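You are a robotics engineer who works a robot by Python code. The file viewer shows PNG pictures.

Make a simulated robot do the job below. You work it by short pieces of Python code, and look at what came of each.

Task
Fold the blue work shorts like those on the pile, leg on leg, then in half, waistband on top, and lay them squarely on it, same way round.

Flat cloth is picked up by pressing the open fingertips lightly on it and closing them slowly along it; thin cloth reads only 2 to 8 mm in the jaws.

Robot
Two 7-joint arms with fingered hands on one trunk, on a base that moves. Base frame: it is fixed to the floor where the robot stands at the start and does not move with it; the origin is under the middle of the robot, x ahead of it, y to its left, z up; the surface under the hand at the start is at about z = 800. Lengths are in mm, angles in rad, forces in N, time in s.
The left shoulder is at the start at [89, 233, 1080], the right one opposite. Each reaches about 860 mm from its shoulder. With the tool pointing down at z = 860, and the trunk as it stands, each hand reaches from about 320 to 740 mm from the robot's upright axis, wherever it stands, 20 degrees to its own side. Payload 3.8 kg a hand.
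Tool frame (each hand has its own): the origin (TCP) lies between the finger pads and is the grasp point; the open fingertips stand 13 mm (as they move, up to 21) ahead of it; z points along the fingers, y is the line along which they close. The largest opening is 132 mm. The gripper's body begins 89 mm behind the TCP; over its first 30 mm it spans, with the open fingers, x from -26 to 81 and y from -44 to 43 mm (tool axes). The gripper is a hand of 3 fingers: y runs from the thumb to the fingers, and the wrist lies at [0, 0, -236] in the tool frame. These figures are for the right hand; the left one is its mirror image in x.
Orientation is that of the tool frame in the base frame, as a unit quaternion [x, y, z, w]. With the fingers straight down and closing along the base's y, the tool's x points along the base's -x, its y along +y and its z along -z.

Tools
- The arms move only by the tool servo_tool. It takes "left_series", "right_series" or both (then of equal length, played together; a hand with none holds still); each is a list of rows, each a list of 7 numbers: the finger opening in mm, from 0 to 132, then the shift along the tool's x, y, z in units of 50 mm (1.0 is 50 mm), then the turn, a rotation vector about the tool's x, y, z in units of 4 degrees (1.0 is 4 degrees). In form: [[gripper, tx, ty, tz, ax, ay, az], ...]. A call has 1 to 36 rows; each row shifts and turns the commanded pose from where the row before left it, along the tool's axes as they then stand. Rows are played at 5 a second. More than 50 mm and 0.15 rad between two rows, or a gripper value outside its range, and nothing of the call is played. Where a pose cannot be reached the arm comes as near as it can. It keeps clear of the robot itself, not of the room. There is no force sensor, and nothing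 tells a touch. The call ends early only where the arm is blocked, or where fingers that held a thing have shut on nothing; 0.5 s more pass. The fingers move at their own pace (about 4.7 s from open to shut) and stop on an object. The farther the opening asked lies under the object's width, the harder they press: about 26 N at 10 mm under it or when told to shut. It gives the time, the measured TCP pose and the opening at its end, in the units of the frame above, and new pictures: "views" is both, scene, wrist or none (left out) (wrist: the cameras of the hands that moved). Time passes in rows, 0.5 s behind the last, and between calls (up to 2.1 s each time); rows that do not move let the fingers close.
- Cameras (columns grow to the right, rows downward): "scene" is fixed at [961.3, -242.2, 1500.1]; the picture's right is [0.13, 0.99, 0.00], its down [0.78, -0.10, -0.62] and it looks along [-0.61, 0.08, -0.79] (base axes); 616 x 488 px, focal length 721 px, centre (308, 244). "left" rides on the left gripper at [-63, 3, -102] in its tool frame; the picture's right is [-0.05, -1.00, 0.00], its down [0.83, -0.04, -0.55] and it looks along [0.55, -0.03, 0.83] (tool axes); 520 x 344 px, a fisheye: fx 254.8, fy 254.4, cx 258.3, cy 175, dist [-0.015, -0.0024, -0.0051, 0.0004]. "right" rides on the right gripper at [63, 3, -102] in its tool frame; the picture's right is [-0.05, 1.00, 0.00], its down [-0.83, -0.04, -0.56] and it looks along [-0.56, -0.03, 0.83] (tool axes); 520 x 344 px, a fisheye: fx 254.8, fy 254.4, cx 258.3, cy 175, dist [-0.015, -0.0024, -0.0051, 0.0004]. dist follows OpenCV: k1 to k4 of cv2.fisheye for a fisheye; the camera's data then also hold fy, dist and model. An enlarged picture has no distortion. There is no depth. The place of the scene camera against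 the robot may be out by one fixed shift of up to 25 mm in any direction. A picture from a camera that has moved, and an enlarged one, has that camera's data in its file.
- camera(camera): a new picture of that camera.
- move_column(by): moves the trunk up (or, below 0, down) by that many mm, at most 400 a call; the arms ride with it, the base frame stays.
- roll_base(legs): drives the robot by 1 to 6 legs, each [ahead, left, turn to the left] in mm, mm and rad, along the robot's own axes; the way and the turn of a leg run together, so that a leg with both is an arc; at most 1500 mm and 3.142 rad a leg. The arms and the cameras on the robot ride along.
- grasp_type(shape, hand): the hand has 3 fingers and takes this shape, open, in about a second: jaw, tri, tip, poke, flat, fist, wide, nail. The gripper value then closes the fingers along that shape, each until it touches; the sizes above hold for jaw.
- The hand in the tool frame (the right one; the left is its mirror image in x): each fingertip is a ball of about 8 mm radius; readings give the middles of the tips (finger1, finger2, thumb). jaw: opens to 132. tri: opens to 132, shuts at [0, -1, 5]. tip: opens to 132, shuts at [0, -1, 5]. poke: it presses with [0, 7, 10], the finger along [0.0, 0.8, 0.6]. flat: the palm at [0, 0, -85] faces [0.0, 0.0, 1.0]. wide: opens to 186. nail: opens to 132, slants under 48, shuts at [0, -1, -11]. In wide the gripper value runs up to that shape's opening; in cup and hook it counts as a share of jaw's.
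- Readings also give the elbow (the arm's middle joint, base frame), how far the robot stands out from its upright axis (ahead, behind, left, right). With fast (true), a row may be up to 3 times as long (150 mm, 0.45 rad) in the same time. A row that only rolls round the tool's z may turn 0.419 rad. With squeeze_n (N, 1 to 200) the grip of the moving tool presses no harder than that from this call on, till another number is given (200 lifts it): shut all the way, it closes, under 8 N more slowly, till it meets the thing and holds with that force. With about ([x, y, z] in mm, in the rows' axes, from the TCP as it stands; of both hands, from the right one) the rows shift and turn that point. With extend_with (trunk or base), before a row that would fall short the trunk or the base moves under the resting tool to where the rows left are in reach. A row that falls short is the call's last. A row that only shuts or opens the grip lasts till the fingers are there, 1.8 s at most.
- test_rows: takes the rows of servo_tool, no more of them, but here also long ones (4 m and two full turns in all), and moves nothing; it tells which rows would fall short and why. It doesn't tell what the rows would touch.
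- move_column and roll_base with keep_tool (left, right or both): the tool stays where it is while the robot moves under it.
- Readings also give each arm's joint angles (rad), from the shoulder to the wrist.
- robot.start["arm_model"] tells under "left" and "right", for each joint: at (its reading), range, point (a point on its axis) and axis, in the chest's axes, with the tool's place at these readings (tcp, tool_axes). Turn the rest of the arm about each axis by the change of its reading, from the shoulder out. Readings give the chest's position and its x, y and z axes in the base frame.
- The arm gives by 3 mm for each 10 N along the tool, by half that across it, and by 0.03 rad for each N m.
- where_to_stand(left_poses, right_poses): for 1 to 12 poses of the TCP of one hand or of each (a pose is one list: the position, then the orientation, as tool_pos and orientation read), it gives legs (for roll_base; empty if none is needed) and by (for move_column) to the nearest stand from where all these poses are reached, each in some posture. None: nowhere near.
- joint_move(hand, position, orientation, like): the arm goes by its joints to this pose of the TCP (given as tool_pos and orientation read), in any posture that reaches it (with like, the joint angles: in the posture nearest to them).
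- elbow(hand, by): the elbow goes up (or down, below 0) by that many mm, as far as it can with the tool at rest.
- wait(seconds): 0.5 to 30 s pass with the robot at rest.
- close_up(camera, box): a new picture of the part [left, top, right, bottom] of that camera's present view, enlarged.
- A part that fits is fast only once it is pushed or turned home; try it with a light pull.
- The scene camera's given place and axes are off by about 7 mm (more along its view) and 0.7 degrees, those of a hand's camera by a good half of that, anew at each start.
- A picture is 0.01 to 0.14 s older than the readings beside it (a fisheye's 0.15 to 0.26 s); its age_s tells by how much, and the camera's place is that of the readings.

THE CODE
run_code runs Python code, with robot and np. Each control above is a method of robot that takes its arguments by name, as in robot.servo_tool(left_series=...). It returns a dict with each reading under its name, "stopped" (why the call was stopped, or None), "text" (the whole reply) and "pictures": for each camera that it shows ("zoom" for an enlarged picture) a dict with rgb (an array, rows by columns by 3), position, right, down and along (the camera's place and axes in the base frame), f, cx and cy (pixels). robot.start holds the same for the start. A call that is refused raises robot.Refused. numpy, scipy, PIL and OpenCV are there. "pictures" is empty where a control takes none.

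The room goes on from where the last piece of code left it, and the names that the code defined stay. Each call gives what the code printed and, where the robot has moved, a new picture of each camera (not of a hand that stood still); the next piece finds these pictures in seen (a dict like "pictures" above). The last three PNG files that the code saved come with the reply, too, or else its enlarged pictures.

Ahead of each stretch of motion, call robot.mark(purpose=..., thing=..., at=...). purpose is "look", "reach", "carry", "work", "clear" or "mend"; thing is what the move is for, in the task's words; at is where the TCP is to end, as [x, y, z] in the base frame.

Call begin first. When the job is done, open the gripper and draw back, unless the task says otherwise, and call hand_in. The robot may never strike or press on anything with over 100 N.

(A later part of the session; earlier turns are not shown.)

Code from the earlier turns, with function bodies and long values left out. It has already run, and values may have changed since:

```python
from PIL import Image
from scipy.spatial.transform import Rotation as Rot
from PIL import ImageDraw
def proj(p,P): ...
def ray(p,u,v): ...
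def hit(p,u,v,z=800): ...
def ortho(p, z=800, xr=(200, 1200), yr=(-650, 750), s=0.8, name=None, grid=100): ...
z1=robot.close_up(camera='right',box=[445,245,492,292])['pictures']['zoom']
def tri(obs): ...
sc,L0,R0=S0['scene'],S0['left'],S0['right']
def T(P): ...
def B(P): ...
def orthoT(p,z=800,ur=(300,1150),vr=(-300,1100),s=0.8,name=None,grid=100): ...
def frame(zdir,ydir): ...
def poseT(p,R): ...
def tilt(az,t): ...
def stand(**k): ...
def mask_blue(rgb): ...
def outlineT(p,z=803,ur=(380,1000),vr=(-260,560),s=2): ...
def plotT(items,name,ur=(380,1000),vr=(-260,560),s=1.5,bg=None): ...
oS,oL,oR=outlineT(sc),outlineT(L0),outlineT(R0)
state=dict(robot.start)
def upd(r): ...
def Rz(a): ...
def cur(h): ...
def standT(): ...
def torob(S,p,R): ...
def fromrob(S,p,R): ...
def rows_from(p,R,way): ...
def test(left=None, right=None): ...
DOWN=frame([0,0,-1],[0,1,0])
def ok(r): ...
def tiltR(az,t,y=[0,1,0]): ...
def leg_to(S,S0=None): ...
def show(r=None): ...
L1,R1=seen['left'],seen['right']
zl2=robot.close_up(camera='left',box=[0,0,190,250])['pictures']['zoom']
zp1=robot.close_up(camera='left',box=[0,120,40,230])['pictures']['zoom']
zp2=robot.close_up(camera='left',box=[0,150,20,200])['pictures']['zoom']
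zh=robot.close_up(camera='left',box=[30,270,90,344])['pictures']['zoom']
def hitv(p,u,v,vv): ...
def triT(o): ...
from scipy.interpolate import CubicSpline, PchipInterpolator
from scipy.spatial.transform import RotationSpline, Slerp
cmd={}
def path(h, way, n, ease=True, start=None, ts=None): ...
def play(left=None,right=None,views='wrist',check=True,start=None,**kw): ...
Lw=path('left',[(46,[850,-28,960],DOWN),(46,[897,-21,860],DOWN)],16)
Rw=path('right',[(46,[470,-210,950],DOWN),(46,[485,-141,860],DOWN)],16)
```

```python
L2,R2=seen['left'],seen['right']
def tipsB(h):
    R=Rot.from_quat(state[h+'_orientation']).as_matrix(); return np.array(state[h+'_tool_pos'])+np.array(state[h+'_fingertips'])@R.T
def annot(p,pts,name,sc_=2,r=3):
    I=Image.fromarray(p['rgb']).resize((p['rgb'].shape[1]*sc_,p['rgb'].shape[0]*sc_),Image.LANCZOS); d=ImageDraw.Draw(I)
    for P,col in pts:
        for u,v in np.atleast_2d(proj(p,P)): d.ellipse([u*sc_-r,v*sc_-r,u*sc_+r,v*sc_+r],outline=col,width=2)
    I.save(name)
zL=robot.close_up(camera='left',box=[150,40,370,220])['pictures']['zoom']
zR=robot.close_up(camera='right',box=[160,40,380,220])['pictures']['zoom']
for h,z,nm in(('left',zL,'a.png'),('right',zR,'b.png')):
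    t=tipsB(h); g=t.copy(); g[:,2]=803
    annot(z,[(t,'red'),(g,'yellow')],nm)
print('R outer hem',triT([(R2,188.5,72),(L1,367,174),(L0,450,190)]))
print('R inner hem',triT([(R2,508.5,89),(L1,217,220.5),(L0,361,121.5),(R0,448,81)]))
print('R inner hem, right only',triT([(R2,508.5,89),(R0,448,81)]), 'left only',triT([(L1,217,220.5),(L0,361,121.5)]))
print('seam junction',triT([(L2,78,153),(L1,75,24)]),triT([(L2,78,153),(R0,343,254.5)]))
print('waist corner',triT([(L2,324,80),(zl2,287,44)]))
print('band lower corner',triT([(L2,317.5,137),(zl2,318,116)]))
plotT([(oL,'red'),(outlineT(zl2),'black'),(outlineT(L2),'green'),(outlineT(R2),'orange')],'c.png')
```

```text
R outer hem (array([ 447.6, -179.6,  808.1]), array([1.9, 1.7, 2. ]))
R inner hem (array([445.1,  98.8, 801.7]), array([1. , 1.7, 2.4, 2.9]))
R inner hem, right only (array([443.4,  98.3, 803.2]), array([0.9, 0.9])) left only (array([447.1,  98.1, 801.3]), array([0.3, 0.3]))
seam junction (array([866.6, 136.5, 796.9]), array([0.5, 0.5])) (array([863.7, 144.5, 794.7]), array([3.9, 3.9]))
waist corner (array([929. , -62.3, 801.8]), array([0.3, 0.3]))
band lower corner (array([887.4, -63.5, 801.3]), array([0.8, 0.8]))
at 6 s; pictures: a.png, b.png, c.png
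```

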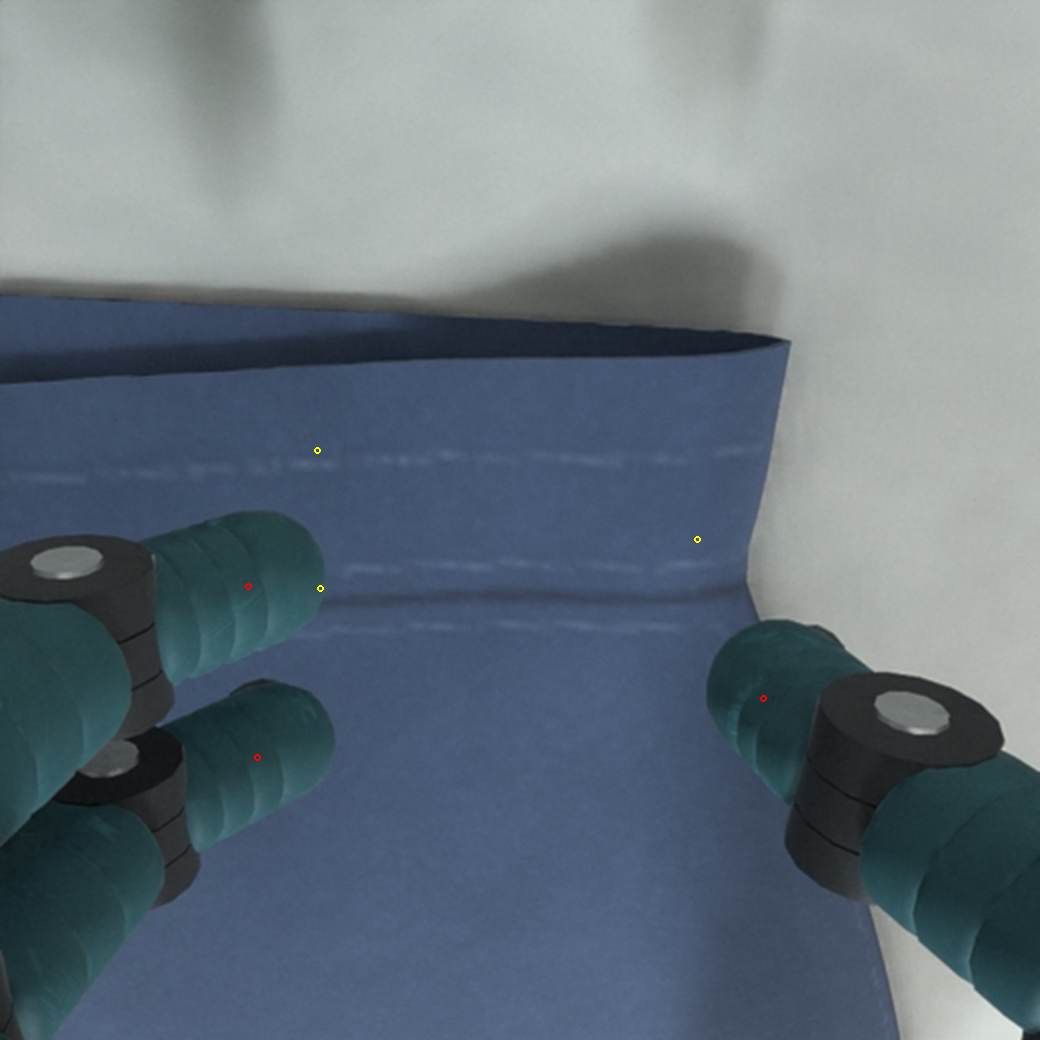

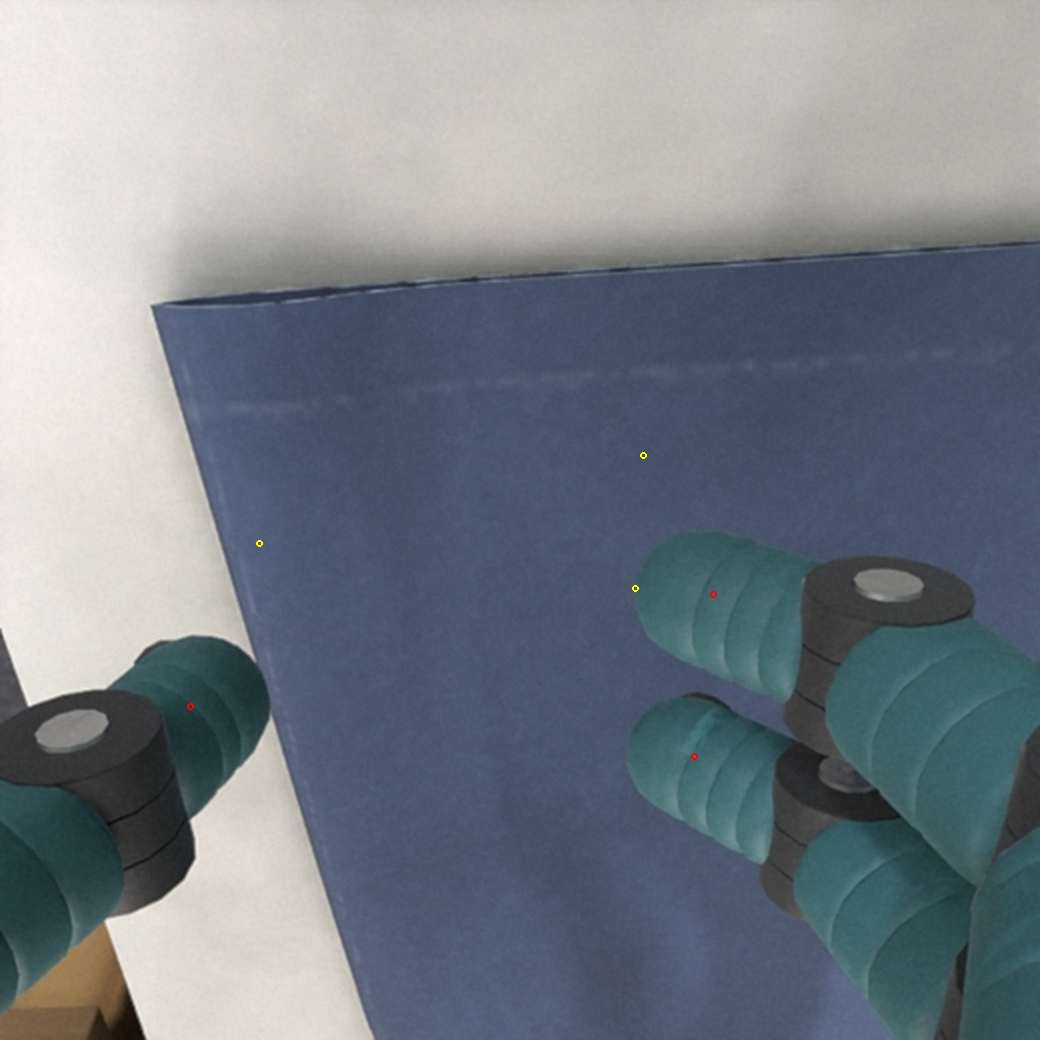

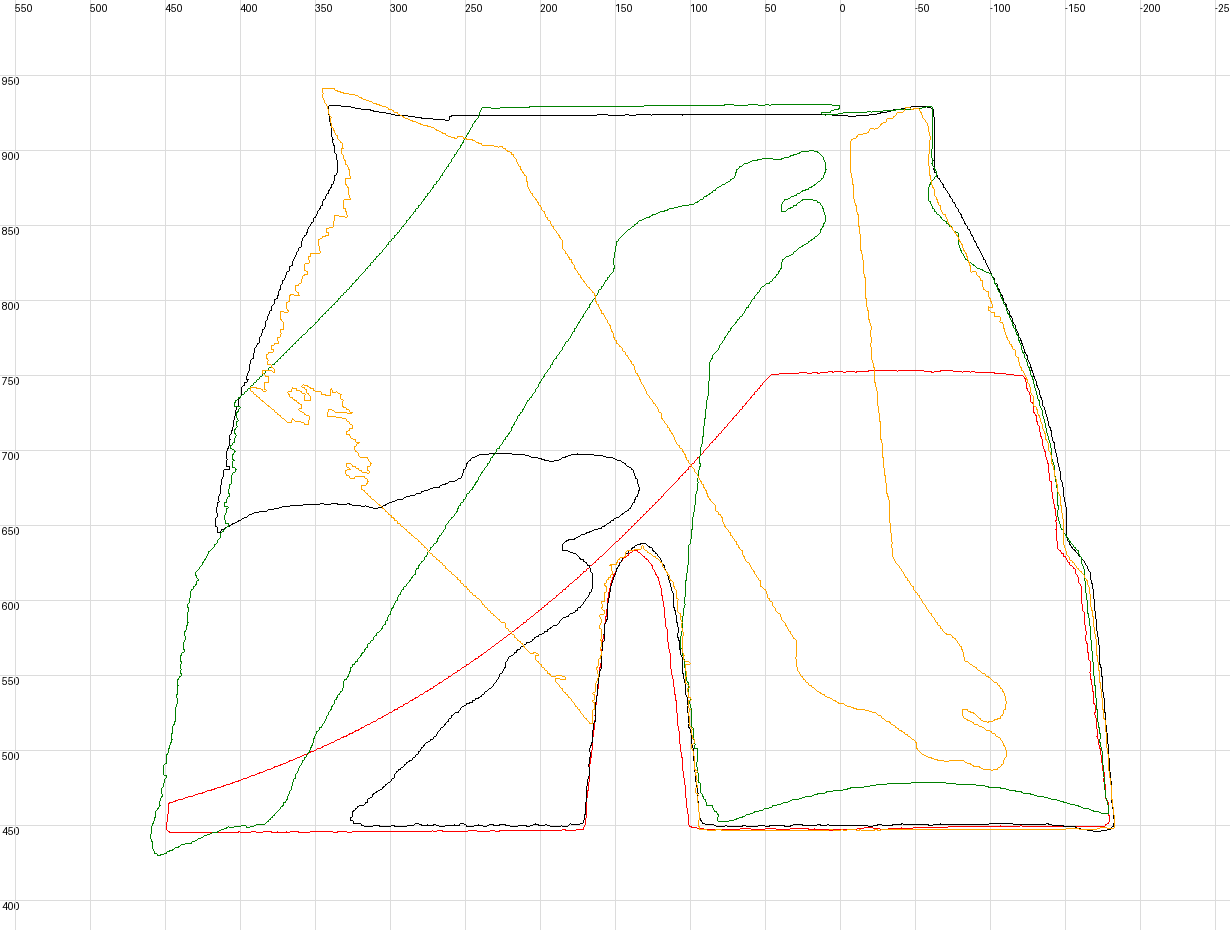

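```python
Lw=path('left',[(46,[899,-22,811],DOWN)],7)
Rw=path('right',[(46,[482,-141,811],DOWN)],7)
r=play(Lw,Rw)
```

```text
left err [-0.4  0.1  2.9]
right err [0.1 0.6 4.2]
t 8.2 stand [180.3 101.7 -26. ] chest [232.8, -20.4, 1066.9] [0.5567, -0.6911, -0.4609]
left [898.6 -21.9 813.9] z [0.01, -0.0, -1.0] y [-0.0, 1.0, -0.0] w 46.2 q [1.96, 0.68, -1.4, 0.62, -1.48, 1.5, -0.74] elb [ 675.1  176.1 1068. ] tips [[-11.6, 30.4, 5.0], [12.4, 31.3, 4.6], [0.1, -32.5, 4.4]]
right [ 482.1 -140.4  815.2] z [0.0, 0.01, -1.0] y [-0.0, 1.0, 0.01] w 45.2 q [2.33, 0.98, -1.86, 2.24, -1.47, 1.08, 2.78] elb [ 359.9 -379.1 1187. ] tips [[11.8, 30.2, 5.5], [-12.4, 29.7, 4.1], [0.2, -32.5, 4.2]]
at 8 s; pictures: scene, right, left
```

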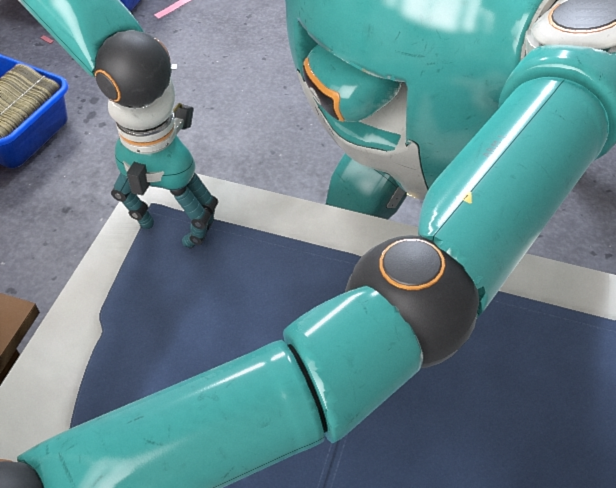

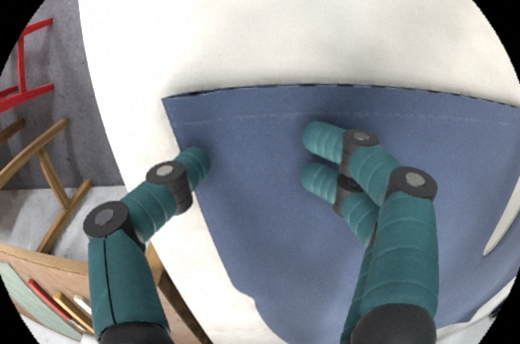

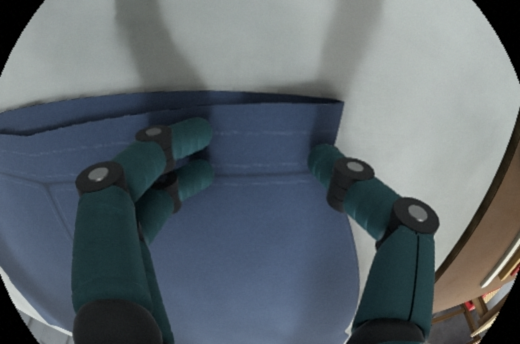

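```python
t=robot.test_rows(left_series=[[46,0,0,0,0,0,0]],right_series=[[46,0,0,0,0,0,0]]); print(t['text'])
print(tipsB('left'),tipsB('right'))
zL=robot.close_up(camera='left',box=[150,40,370,220])['pictures']['zoom']
zR=robot.close_up(camera='right',box=[140,40,360,220])['pictures']['zoom']
```

```text
every row is in reach
left fingertips at the last pose, as now bent (base frame): [[828.0, -379.0, 807.0], [806.0, -368.0, 807.0], [791.0, -431.0, 807.0]]
right fingertips at the last pose, as now bent (base frame): [[378.0, -300.0, 806.0], [400.0, -310.0, 806.0], [363.0, -361.0, 807.0]]
[[ 827.8 -378.3  809. ]
 [ 806.4 -367.4  809.2]
 [ 790.8 -430.5  809.5]] [[ 379.1 -299.2  809.9]
 [ 400.8 -309.9  811.3]
 [ 363.1 -361.   810.8]]
at 8 s; pictures: scene, 321_zoom.png, 322_zoom.png
```

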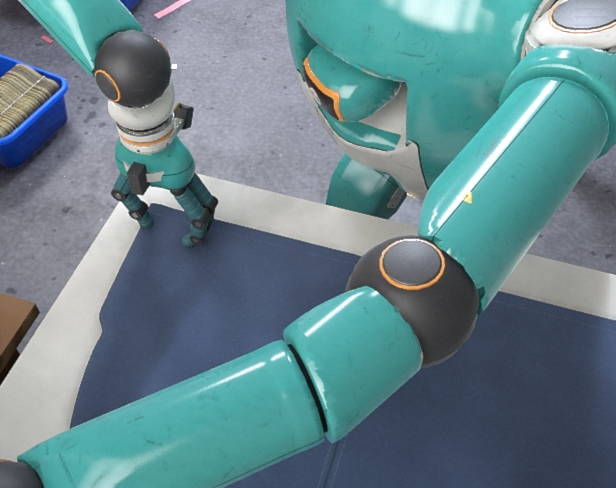

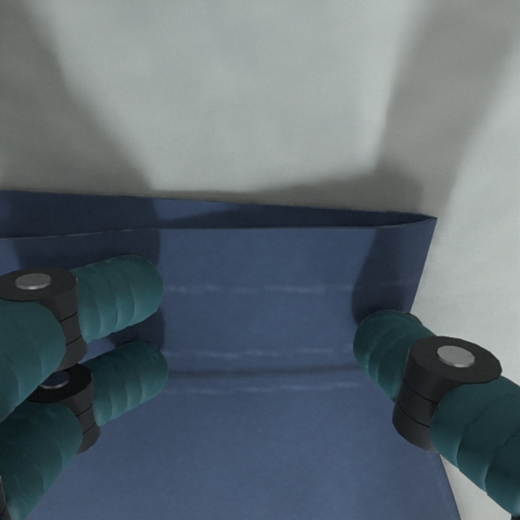

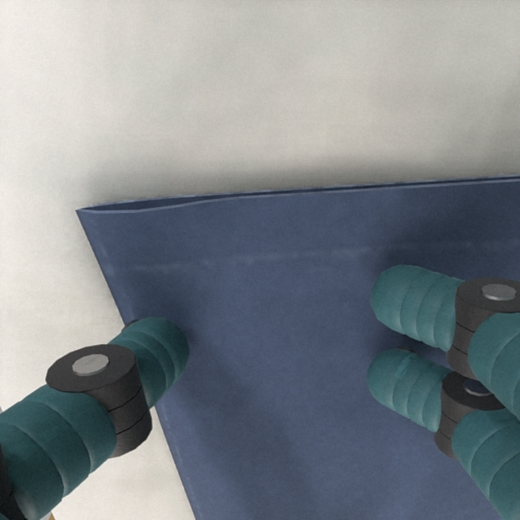

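```python
def pinch(h,w0,d,dz=0,step=4.0,hold=3,wend=3):
    # close from w0, shifting along d by half the closed way
    p,R=cmd[h]; out=[]; w=w0; d=np.array(d,float)
    while w-step>=12.5:
        w-=step; out.append((w,p+d*(w0-w)/2+[0,0,dz],R))
    w1=w
    for i in range(hold):
        ww=max(wend,w1-5.5*(i+1)); out.append((0,p+d*(w0-ww)/2+[0,0,dz],R))
    return out
Lw=pinch('left',46,[0,1,0],dz=-0.3,hold=5); Rw=pinch('right',46,[0,1,0],dz=0.8,hold=5)
r=play(Lw,Rw,start=dict(cmd))
zL=robot.close_up(camera='left',box=[150,40,370,220])['pictures']['zoom']
zR=robot.close_up(camera='right',box=[140,40,360,220])['pictures']['zoom']
```

```text
left err [-0.6 -0.2  1.5]
right err [-0.1 -0.2  2.2]
t 11.4 stand [180.3 101.7 -26. ] chest [233.0, -20.9, 1066.7] [0.5565, -0.6909, -0.4615]
left [898.4  -0.7 812.2] z [0.0, -0.0, -1.0] y [-0.0, 1.0, -0.0] w 0.0 q [1.93, 0.77, -1.39, 0.75, -1.48, 1.49, -0.7] elb [ 682.3  205.7 1068.9] tips [[-12.3, 1.3, 1.9], [12.0, 1.3, 2.0], [-0.1, 0.2, -0.9]]
right [ 481.9 -119.7  814. ] z [-0.0, -0.0, -1.0] y [-0.0, 1.0, -0.0] w 8.2 q [2.34, 0.91, -1.84, 2.23, -1.46, 1.09, 2.84] elb [ 376.6 -363.4 1187. ] tips [[12.2, 5.7, 1.9], [-11.6, 4.8, 1.6], [0.5, -5.1, -0.4]]
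at 11 s; pictures: scene, right, left, 326_zoom.png, 327_zoom.png
```

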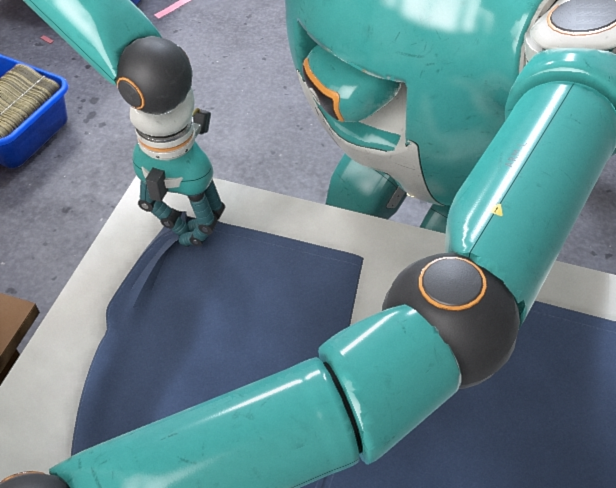

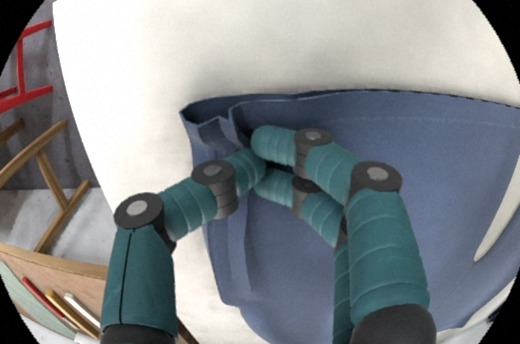

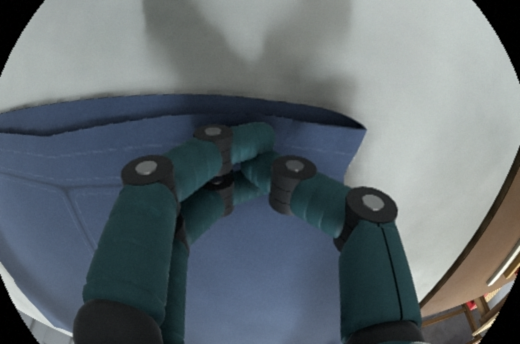

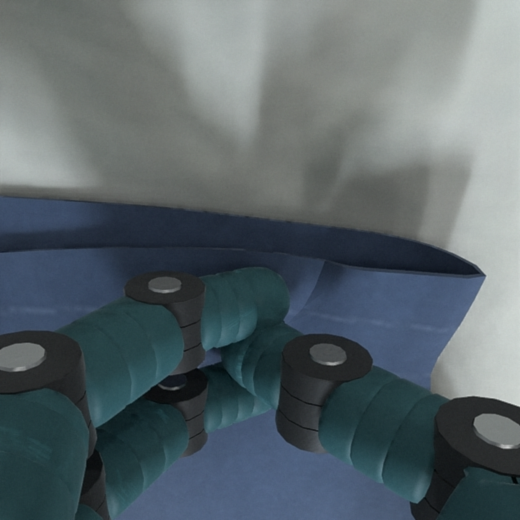

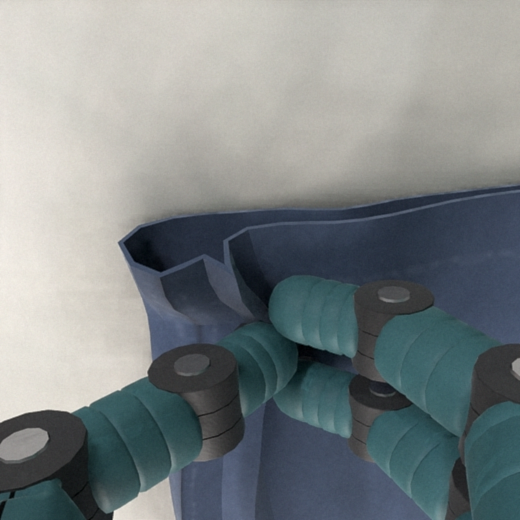

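```python
robot.mark(purpose='mend',thing='blue work shorts, waistband corner (missed pinch)',at=B([895,-15,811]).tolist())
p,R=cmd['left']
Rt=Rot.from_euler('x',1.3,degrees=True).as_matrix()@DOWN
print(Rt[:,1])
Lw=[(0,p+[0,0,8],DOWN)]+path('left',[(54,[895,-14,832],Rt)],8,start=(p+[0,0,8],DOWN))
r=play(Lw,None,start=dict(cmd))
zL=robot.close_up(camera='left',box=[150,40,370,220])['pictures']['zoom']
t=tipsB('left'); g=t.copy(); g[:,2]=802
annot(zL,[(t,'red'),(g,'yellow')],'a.png')
```

```text
[0. 1. 0.]
left err [-0.4  0.6  0.6]
t 13.5 stand [180.3 101.7 -26. ] chest [233.2, -20.7, 1066.7] [0.5564, -0.6909, -0.4615]
left [894.6 -13.4 832.6] z [0.0, 0.03, -1.0] y [-0.01, 1.0, 0.03] w 52.7 q [1.98, 0.72, -1.4, 0.7, -1.49, 1.54, -0.7] elb [ 678.1  186.1 1078.9] tips [[-12.3, 35.0, 4.9], [11.6, 33.8, 6.6], [-0.2, -36.1, 3.8]]
right [ 482.1 -119.5  814.6] z [-0.0, -0.0, -1.0] y [-0.0, 1.0, -0.0] w 4.4 q [2.34, 0.91, -1.84, 2.23, -1.46, 1.09, 2.84] elb [ 376.6 -363.4 1187. ] tips [[12.1, 4.2, 2.8], [-11.9, 5.1, 3.0], [0.0, -4.0, 0.3]]
at 14 s; pictures: scene, right, left, a.png
```

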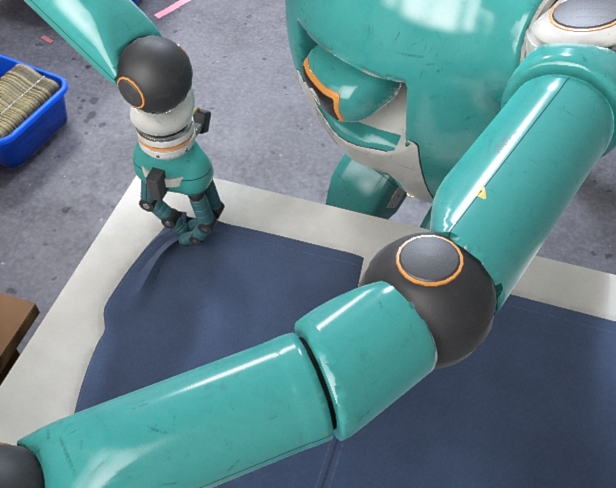

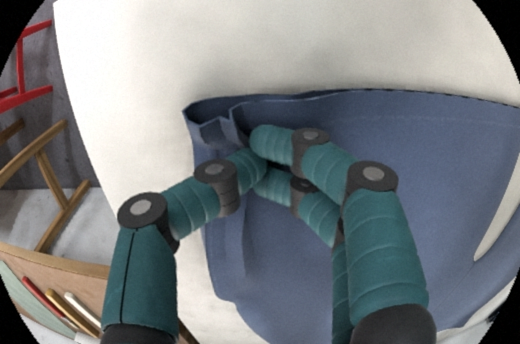

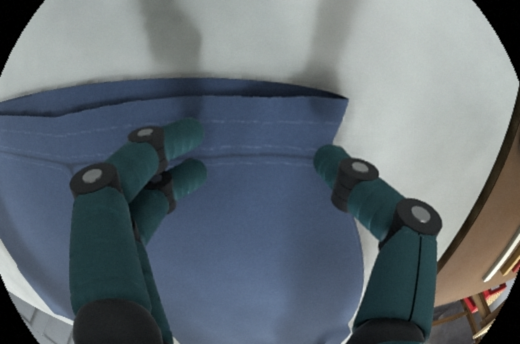

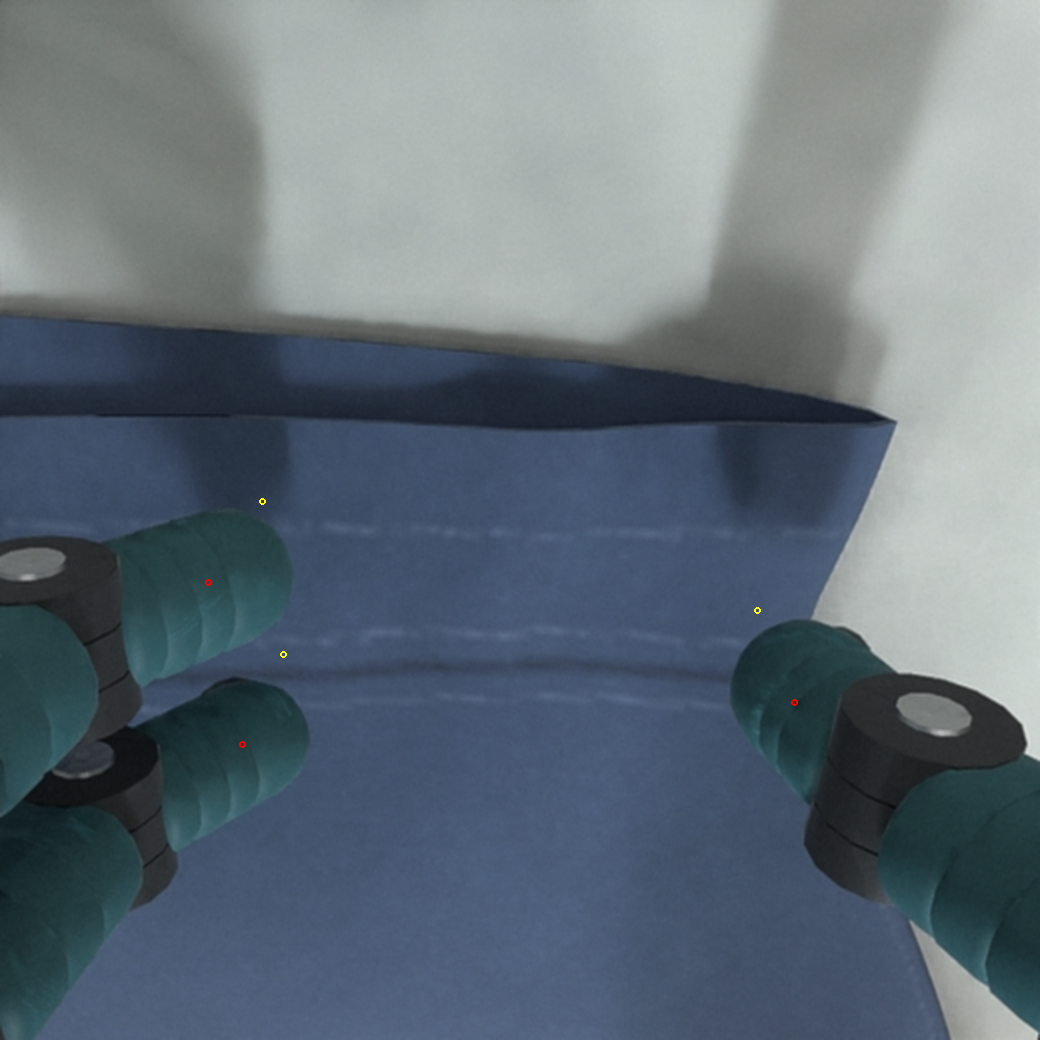

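```python
Rt=Rot.from_euler('x',2.6,degrees=True).as_matrix()@DOWN
p0=np.array([892,-15,810.0])
Lw=path('left',[(54,p0,Rt)],4,start=cmd['left'])+[(54,p0,Rt)]
for w in range(50,21,-4): Lw.append((w,p0+[0,(54-w)/2,0],Rt))
r=play(Lw,None,start=dict(cmd))
zL=robot.close_up(camera='left',box=[150,40,370,220])['pictures']['zoom']
```

```text
left err [-1.   0.7  1.2]
t 16.6 stand [180.3 101.7 -26. ] chest [232.9, -20.7, 1066.6] [0.5566, -0.6909, -0.4614]
left [891.    1.7 811.2] z [-0.0, 0.05, -1.0] y [-0.01, 1.0, 0.05] w 19.0 q [1.94, 0.76, -1.41, 0.77, -1.5, 1.52, -0.67] elb [ 681.4  202.3 1069.9] tips [[-11.6, 11.4, 1.9], [11.8, 10.6, 2.1], [-0.1, -11.3, 0.5]]
right [ 482.  -119.4  814.7] z [-0.0, -0.0, -1.0] y [-0.0, 1.0, -0.0] w 4.1 q [2.34, 0.91, -1.84, 2.23, -1.46, 1.09, 2.84] elb [ 376.6 -363.4 1187. ] tips [[12.1, 4.2, 2.8], [-11.9, 5.1, 3.0], [0.0, -4.0, 0.3]]
at 17 s; pictures: scene, left, 335_zoom.png
```

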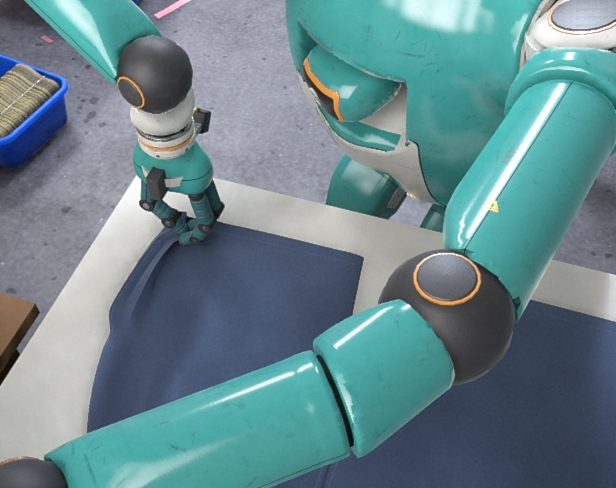

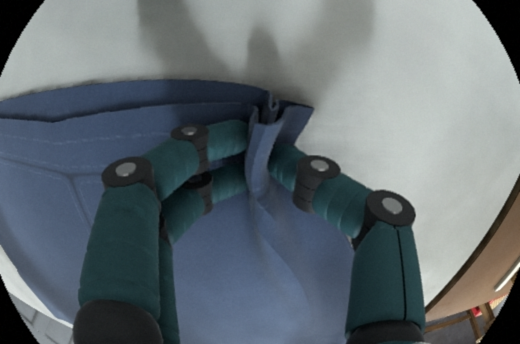

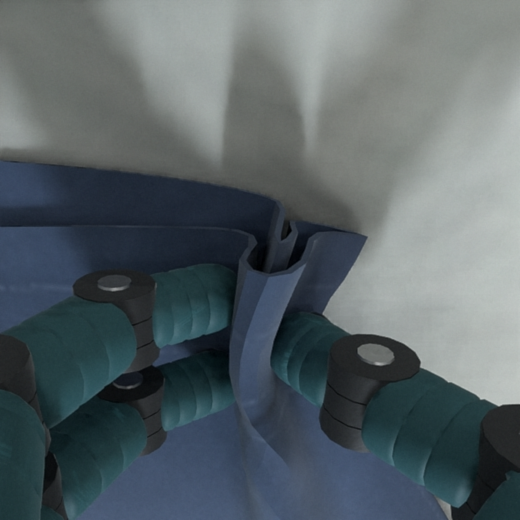

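```python
p,R=cmd['left']
Lw=[(15,p+[0,2,-0.7],R),(0,p+[0,4.5,-1],R),(0,p+[0,6,-1],R),(0,p+[0,6,-1],R),(0,p+[0,6,-1],R)]
r=play(Lw,None,start=dict(cmd))
zL=robot.close_up(camera='left',box=[150,40,370,220])['pictures']['zoom']
```

```text
left err [-0.7  0.9  5.8]
t 18.5 stand [180.2 101.8 -25.8] chest [232.5, -20.1, 1066.7] [0.5569, -0.6911, -0.4607]
left [891.3   7.9 814.8] z [0.0, 0.05, -1.0] y [-0.01, 1.0, 0.05] w 0.0 q [1.94, 0.78, -1.41, 0.8, -1.5, 1.52, -0.67] elb [ 682.7  209.3 1072.1] tips [[-11.4, 5.1, 7.3], [12.0, 4.4, 6.1], [0.4, -16.5, 5.5]]
right [ 481.7 -119.2  814.7] z [0.0, -0.0, -1.0] y [-0.0, 1.0, -0.0] w 4.1 q [2.34, 0.91, -1.84, 2.23, -1.46, 1.09, 2.84] elb [ 376.6 -363.4 1187. ] tips [[12.1, 4.2, 2.8], [-11.7, 3.8, 3.2], [0.0, -4.0, 0.3]]
at 19 s; pictures: scene, left, 339_zoom.png
```

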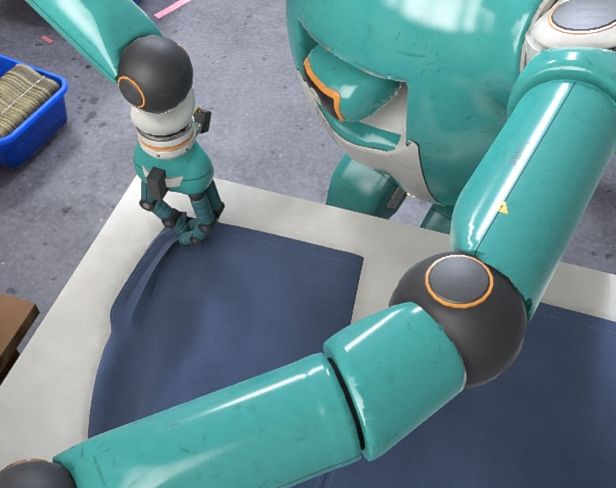

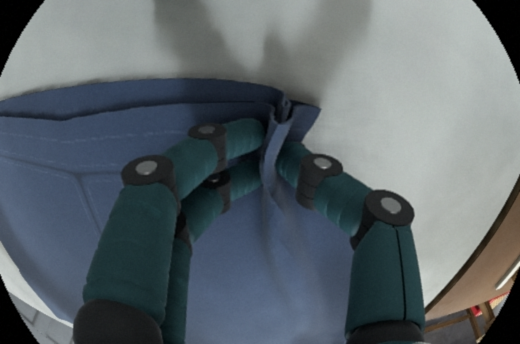

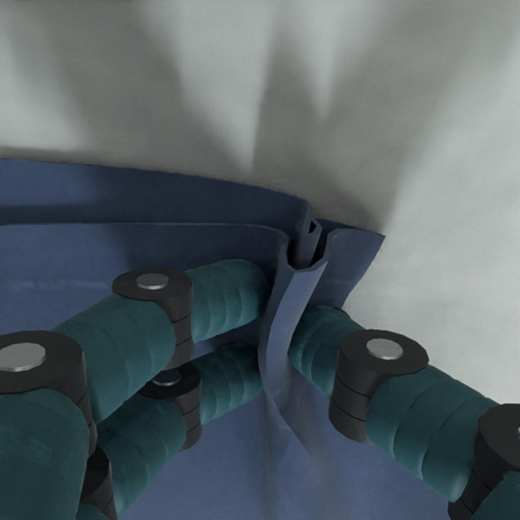

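```python
robot.mark(purpose='work',thing='blue work shorts: fold right leg onto left leg',at=B([482,384,825]).tolist())
Sa=standT(); Sb=Sa+[0,236,0]
print(test([(Sa,[891,24,850],DOWN),(Sb,[891,260,850],DOWN),(Sb,[891,264,825],tiltR(-90,20))],[(Sa,[482,18,960],DOWN),(Sb,[482,254,960],DOWN),(Sb,[482,388,825],DOWN)])['text'][:200])
Lw=path('left',[(0,[891.5,13,835],Rt),(0,[891,24,852],DOWN)],12,start=cmd['left'],ts=[0,.45,1])
Rw=path('right',[(0,[483,-75,885],DOWN),(0,[484,18,960],DOWN)],12,start=cmd['right'],ts=[0,.45,1])
r=play(Lw,Rw,start=dict(cmd))
```

```text
every row is in reach
left fingertips at the last pose, as now bent (base frame): [[831.0, -356.0, 812.0], [809.0, -346.0, 812.0], [812.0, -368.0, 820.0]]
right fingertips at the last pose, as now ben
left err [-0.7  0.7  0.6]
right err [-0.5 -0.2  0.7]
t 21.4 stand [180.3 101.7 -26. ] chest [233.3, -20.6, 1067.8] [0.5568, -0.6914, -0.4603]
left [890.3  24.7 852.6] z [0.01, 0.0, -1.0] y [-0.0, 1.0, 0.0] w 0.3 q [1.97, 0.9, -1.38, 0.94, -1.47, 1.54, -0.64] elb [ 687.2  244.5 1092.8] tips [[-11.8, 2.6, 5.0], [11.7, 2.9, 4.6], [1.0, -14.0, 4.1]]
right [483.5  17.8 960.7] z [-0.01, -0.0, -1.0] y [-0.0, 1.0, -0.0] w 0.0 q [2.63, 0.64, -1.54, 2.01, -1.02, 1.28, 2.93] elb [ 400.  -259.8 1268.9] tips [[12.3, -1.0, 1.7], [-11.7, 0.1, 3.0], [-0.8, 2.1, -0.5]]
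at 22 s; pictures: scene, right, left
```

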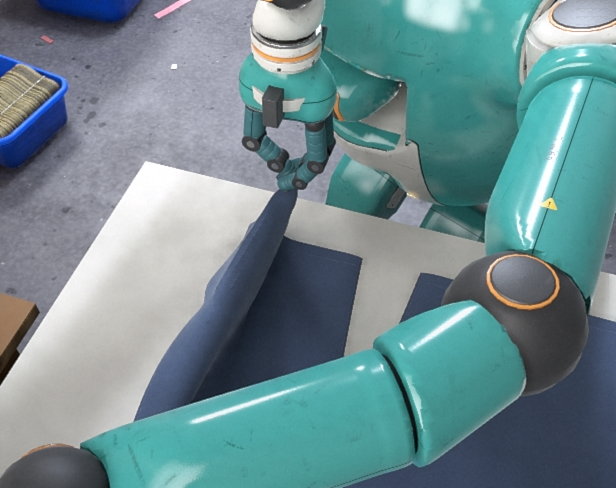

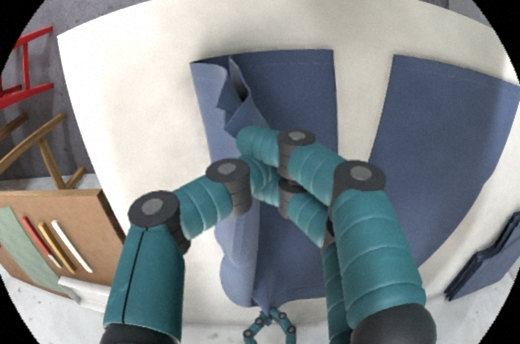

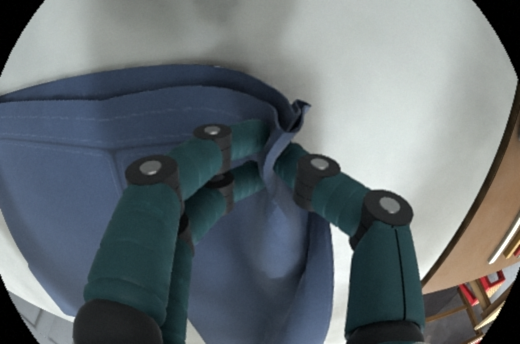

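```python
R3,L3=seen['right'],seen['left']
a=robot.close_up(camera='right',box=[170,40,350,220])['pictures']['zoom']
b=robot.close_up(camera='scene',box=[200,130,380,290])['pictures']['zoom']
zpile3=robot.close_up(camera='right',box=[440,205,520,305])['pictures']['zoom']
```

```text
at 22 s; pictures: 345_zoom.png, 346_zoom.png, 347_zoom.png
```

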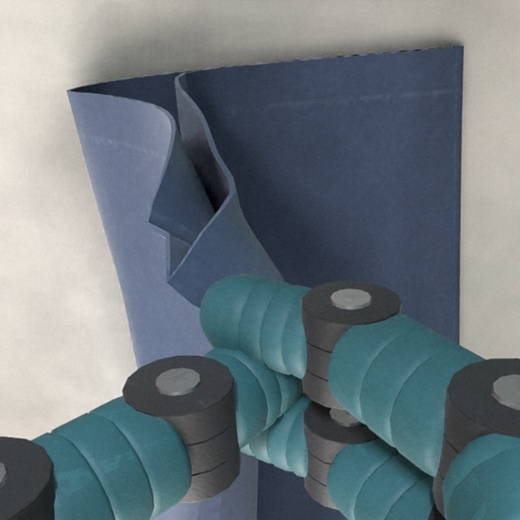

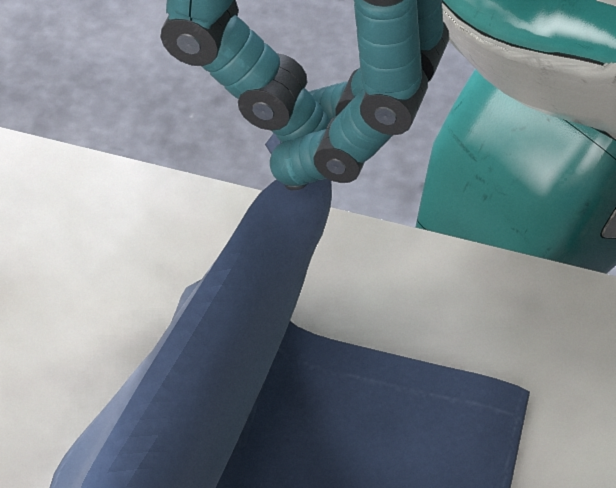

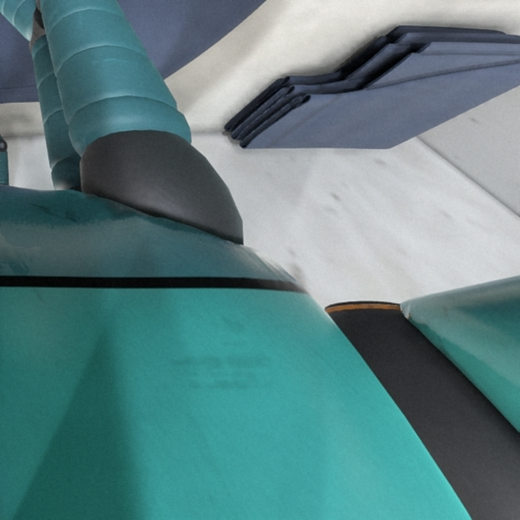

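```python
zp3a=robot.close_up(camera='right',box=[442,262,478,302])['pictures']['zoom']
zp3b=robot.close_up(camera='right',box=[475,215,519,275])['pictures']['zoom']
orthoT(zpile3,z=835,ur=(650,1120),vr=(520,980),s=2,name='a.png',grid=50)
Image.fromarray(zp3a['rgb']).resize((1040,1040),Image.LANCZOS).save('b.png'); Image.fromarray(zp3b['rgb']).resize((1040,1040),Image.LANCZOS).save('c.png')
```

```text
at 22 s; pictures: a.png, b.png, c.png
```

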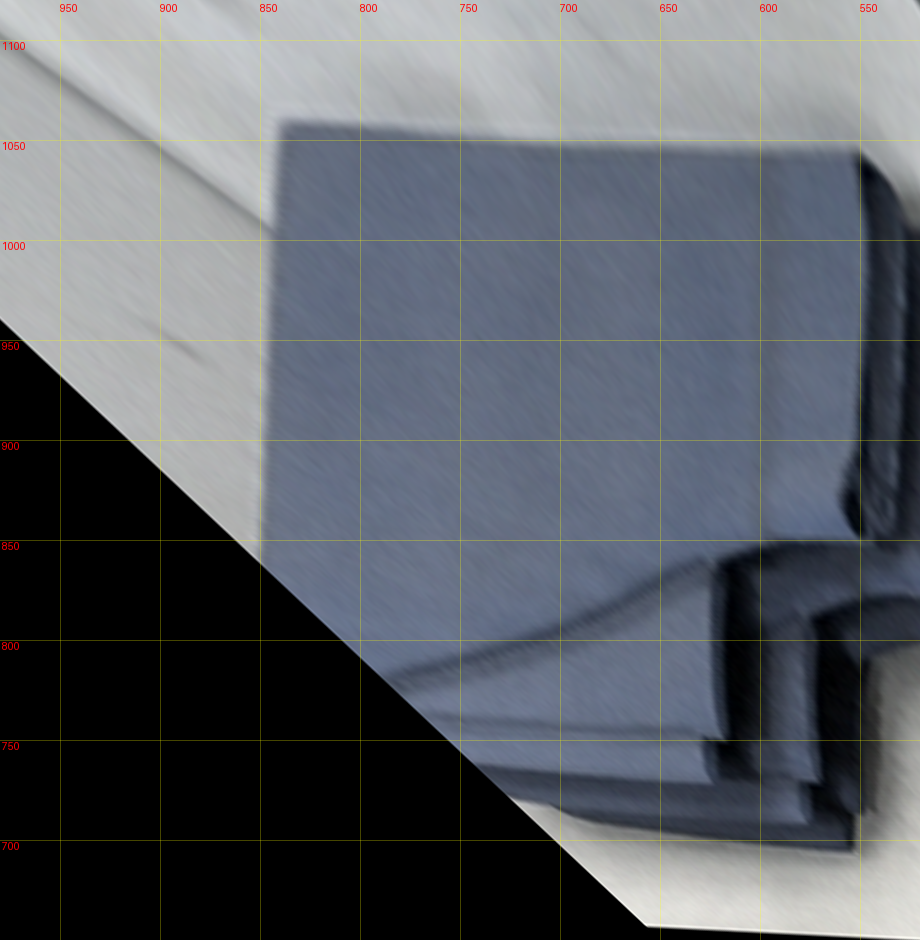

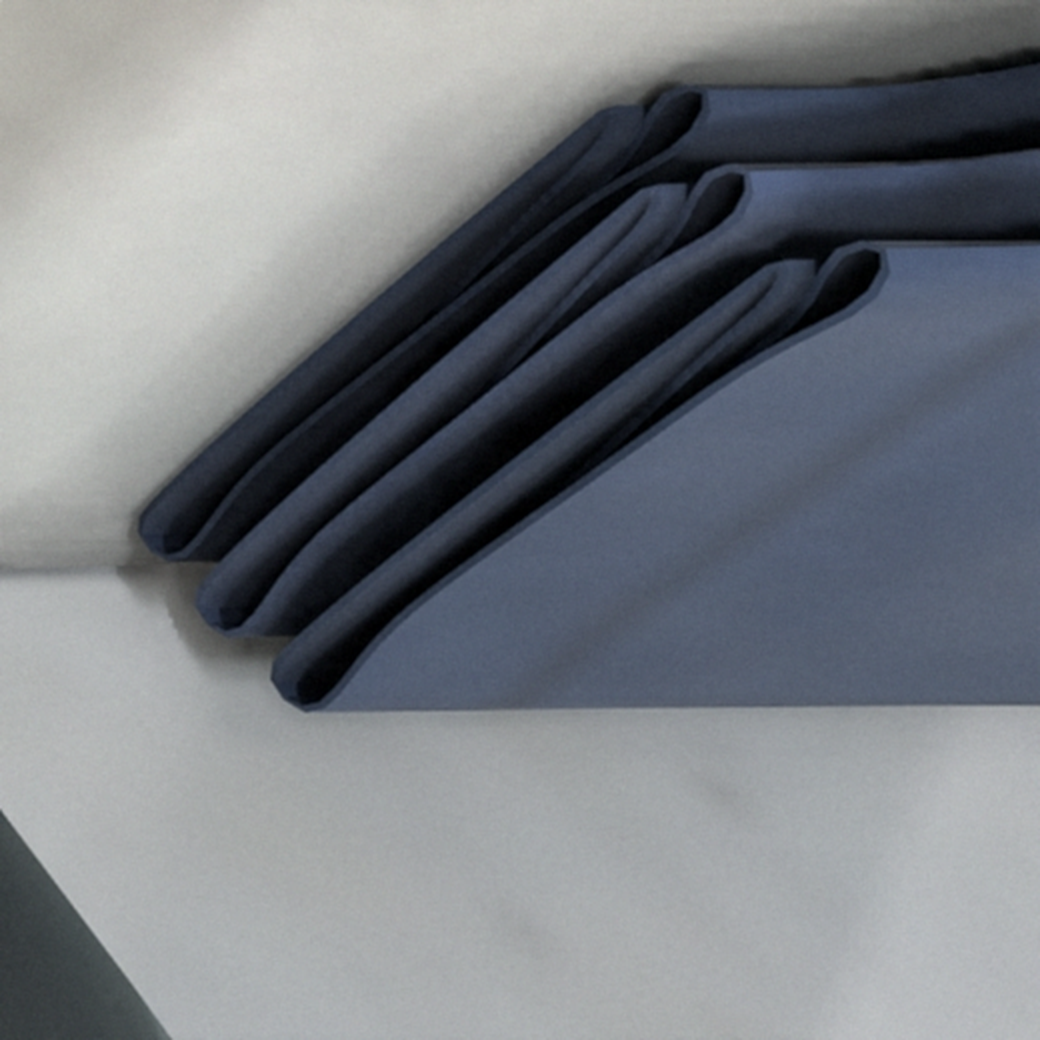

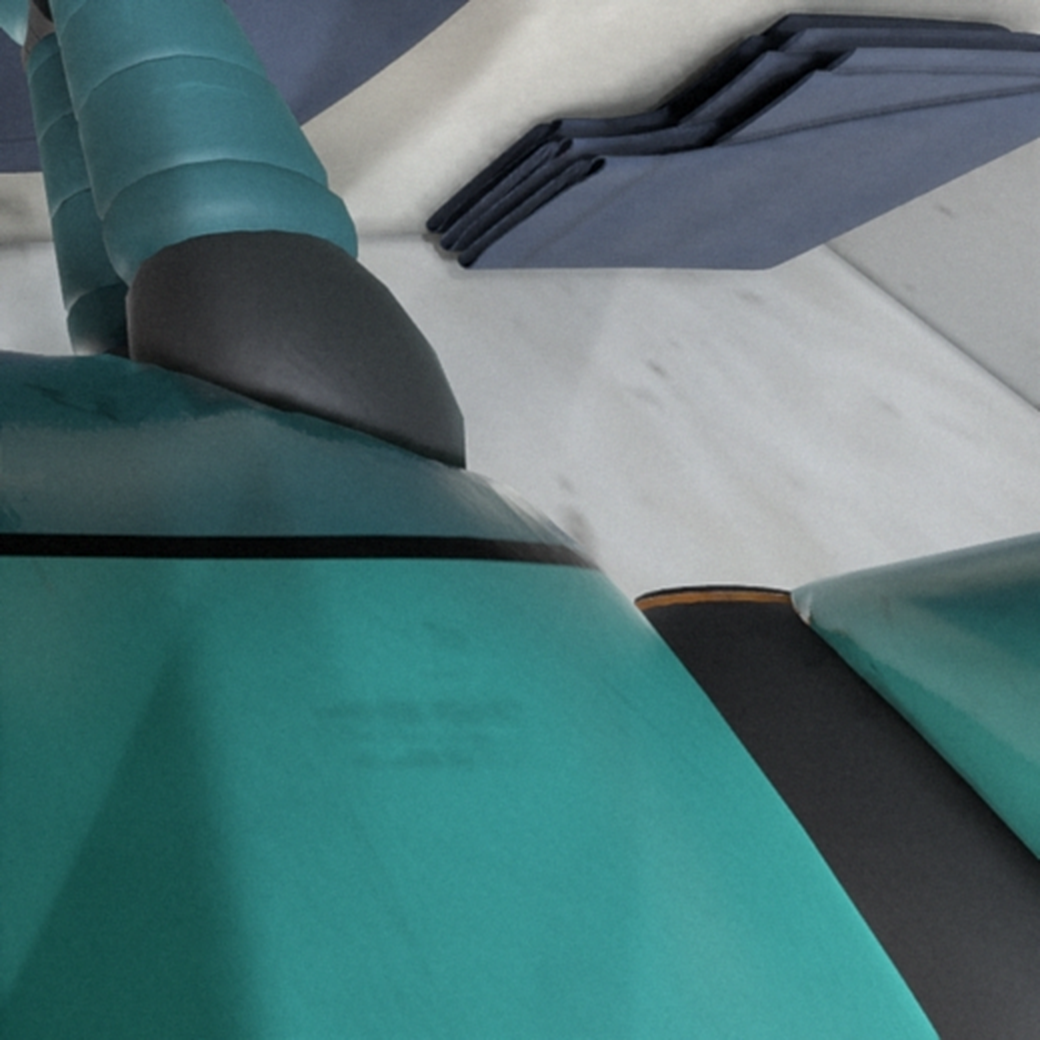

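```python
Sa=standT(); lg=leg_to(Sa+[0,236,0]); print(lg)
r=upd(robot.roll_base(legs=[lg])); show(r)
Sb=standT()
for h in cmd: cmd[h]=fromrob(Sb,*torob(Sa,*cmd[h])); print(h,cmd[h][0])
```

```text
[-103.27244397612098, 212.20462368949205, 0.0]
t 24.9 stand [182.  338.5 -26. ] chest [334.1, 193.5, 1067.6] [0.5567, -0.6914, -0.4604]
left [890.8 261.2 852.5] z [0.0, 0.0, -1.0] y [-0.0, 1.0, 0.0] w 0.3 q [1.97, 0.9, -1.38, 0.94, -1.47, 1.54, -0.64] elb [ 687.7  481.3 1093.1] tips [[-11.8, 2.6, 5.0], [12.8, 1.9, 5.0], [1.0, -14.0, 4.1]]
right [484.2 255.  960.8] z [-0.01, -0.0, -1.0] y [-0.0, 1.0, -0.0] w 0.0 q [2.63, 0.64, -1.54, 2.01, -1.02, 1.28, 2.93] elb [ 400.3  -22.3 1267.9] tips [[13.0, 0.3, 2.9], [-12.1, 1.7, 3.5], [-0.1, -1.8, -1.4]]
left [892.6 260.1 852. ]
right [485.6 254.5 960. ]
at 25 s; pictures: scene, right, left
```

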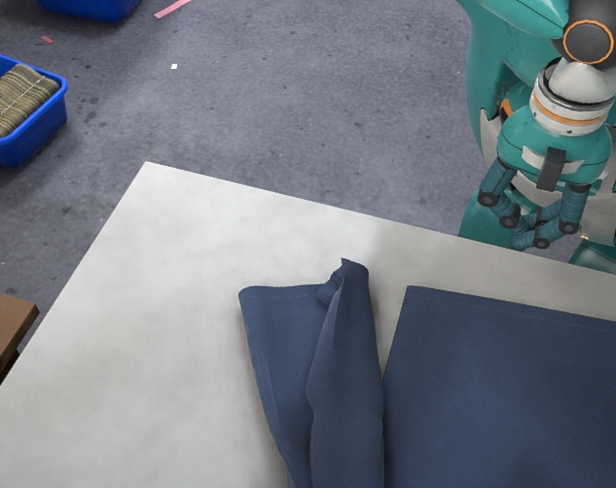

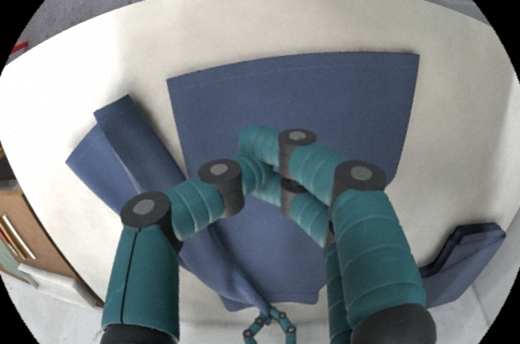

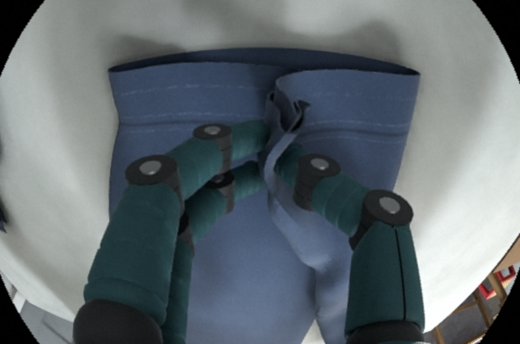

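```python
R4,L4,S4=seen['right'],seen['left'],seen['scene']
zs4=robot.close_up(camera='scene',box=[220,235,420,400])['pictures']['zoom']
zr4=robot.close_up(camera='right',box=[55,70,215,230])['pictures']['zoom']
zp4=robot.close_up(camera='right',box=[420,215,510,310])['pictures']['zoom']
zp4b=robot.close_up(camera='right',box=[440,215,510,275])['pictures']['zoom']
zl4=robot.close_up(camera='left',box=[90,20,440,250])['pictures']['zoom']
A=orthoT(S4,z=803,ur=(380,1000),vr=(-100,520),s=1.2,grid=50); Bq=orthoT(R4,z=803,ur=(380,1000),vr=(-100,520),s=1.2,grid=50); C=orthoT(L4,z=803,ur=(380,1000),vr=(-100,520),s=1.2,grid=50)
def cat(ims,name):
    ims=[Image.fromarray(i) if isinstance(i,np.ndarray) else i for i in ims]
    I=Image.new('RGB',(sum(i.width for i in ims),max(i.height for i in ims))); x=0
    for i in ims: I.paste(i,(x,0)); x+=i.width
    I.save(name)
cat([A,Bq],'a.png'); cat([zs4['rgb'],zr4['rgb']],'b.png'); cat([C,zl4['rgb']],'c.png')
```

```text
at 25 s; pictures: a.png, b.png, c.png
```

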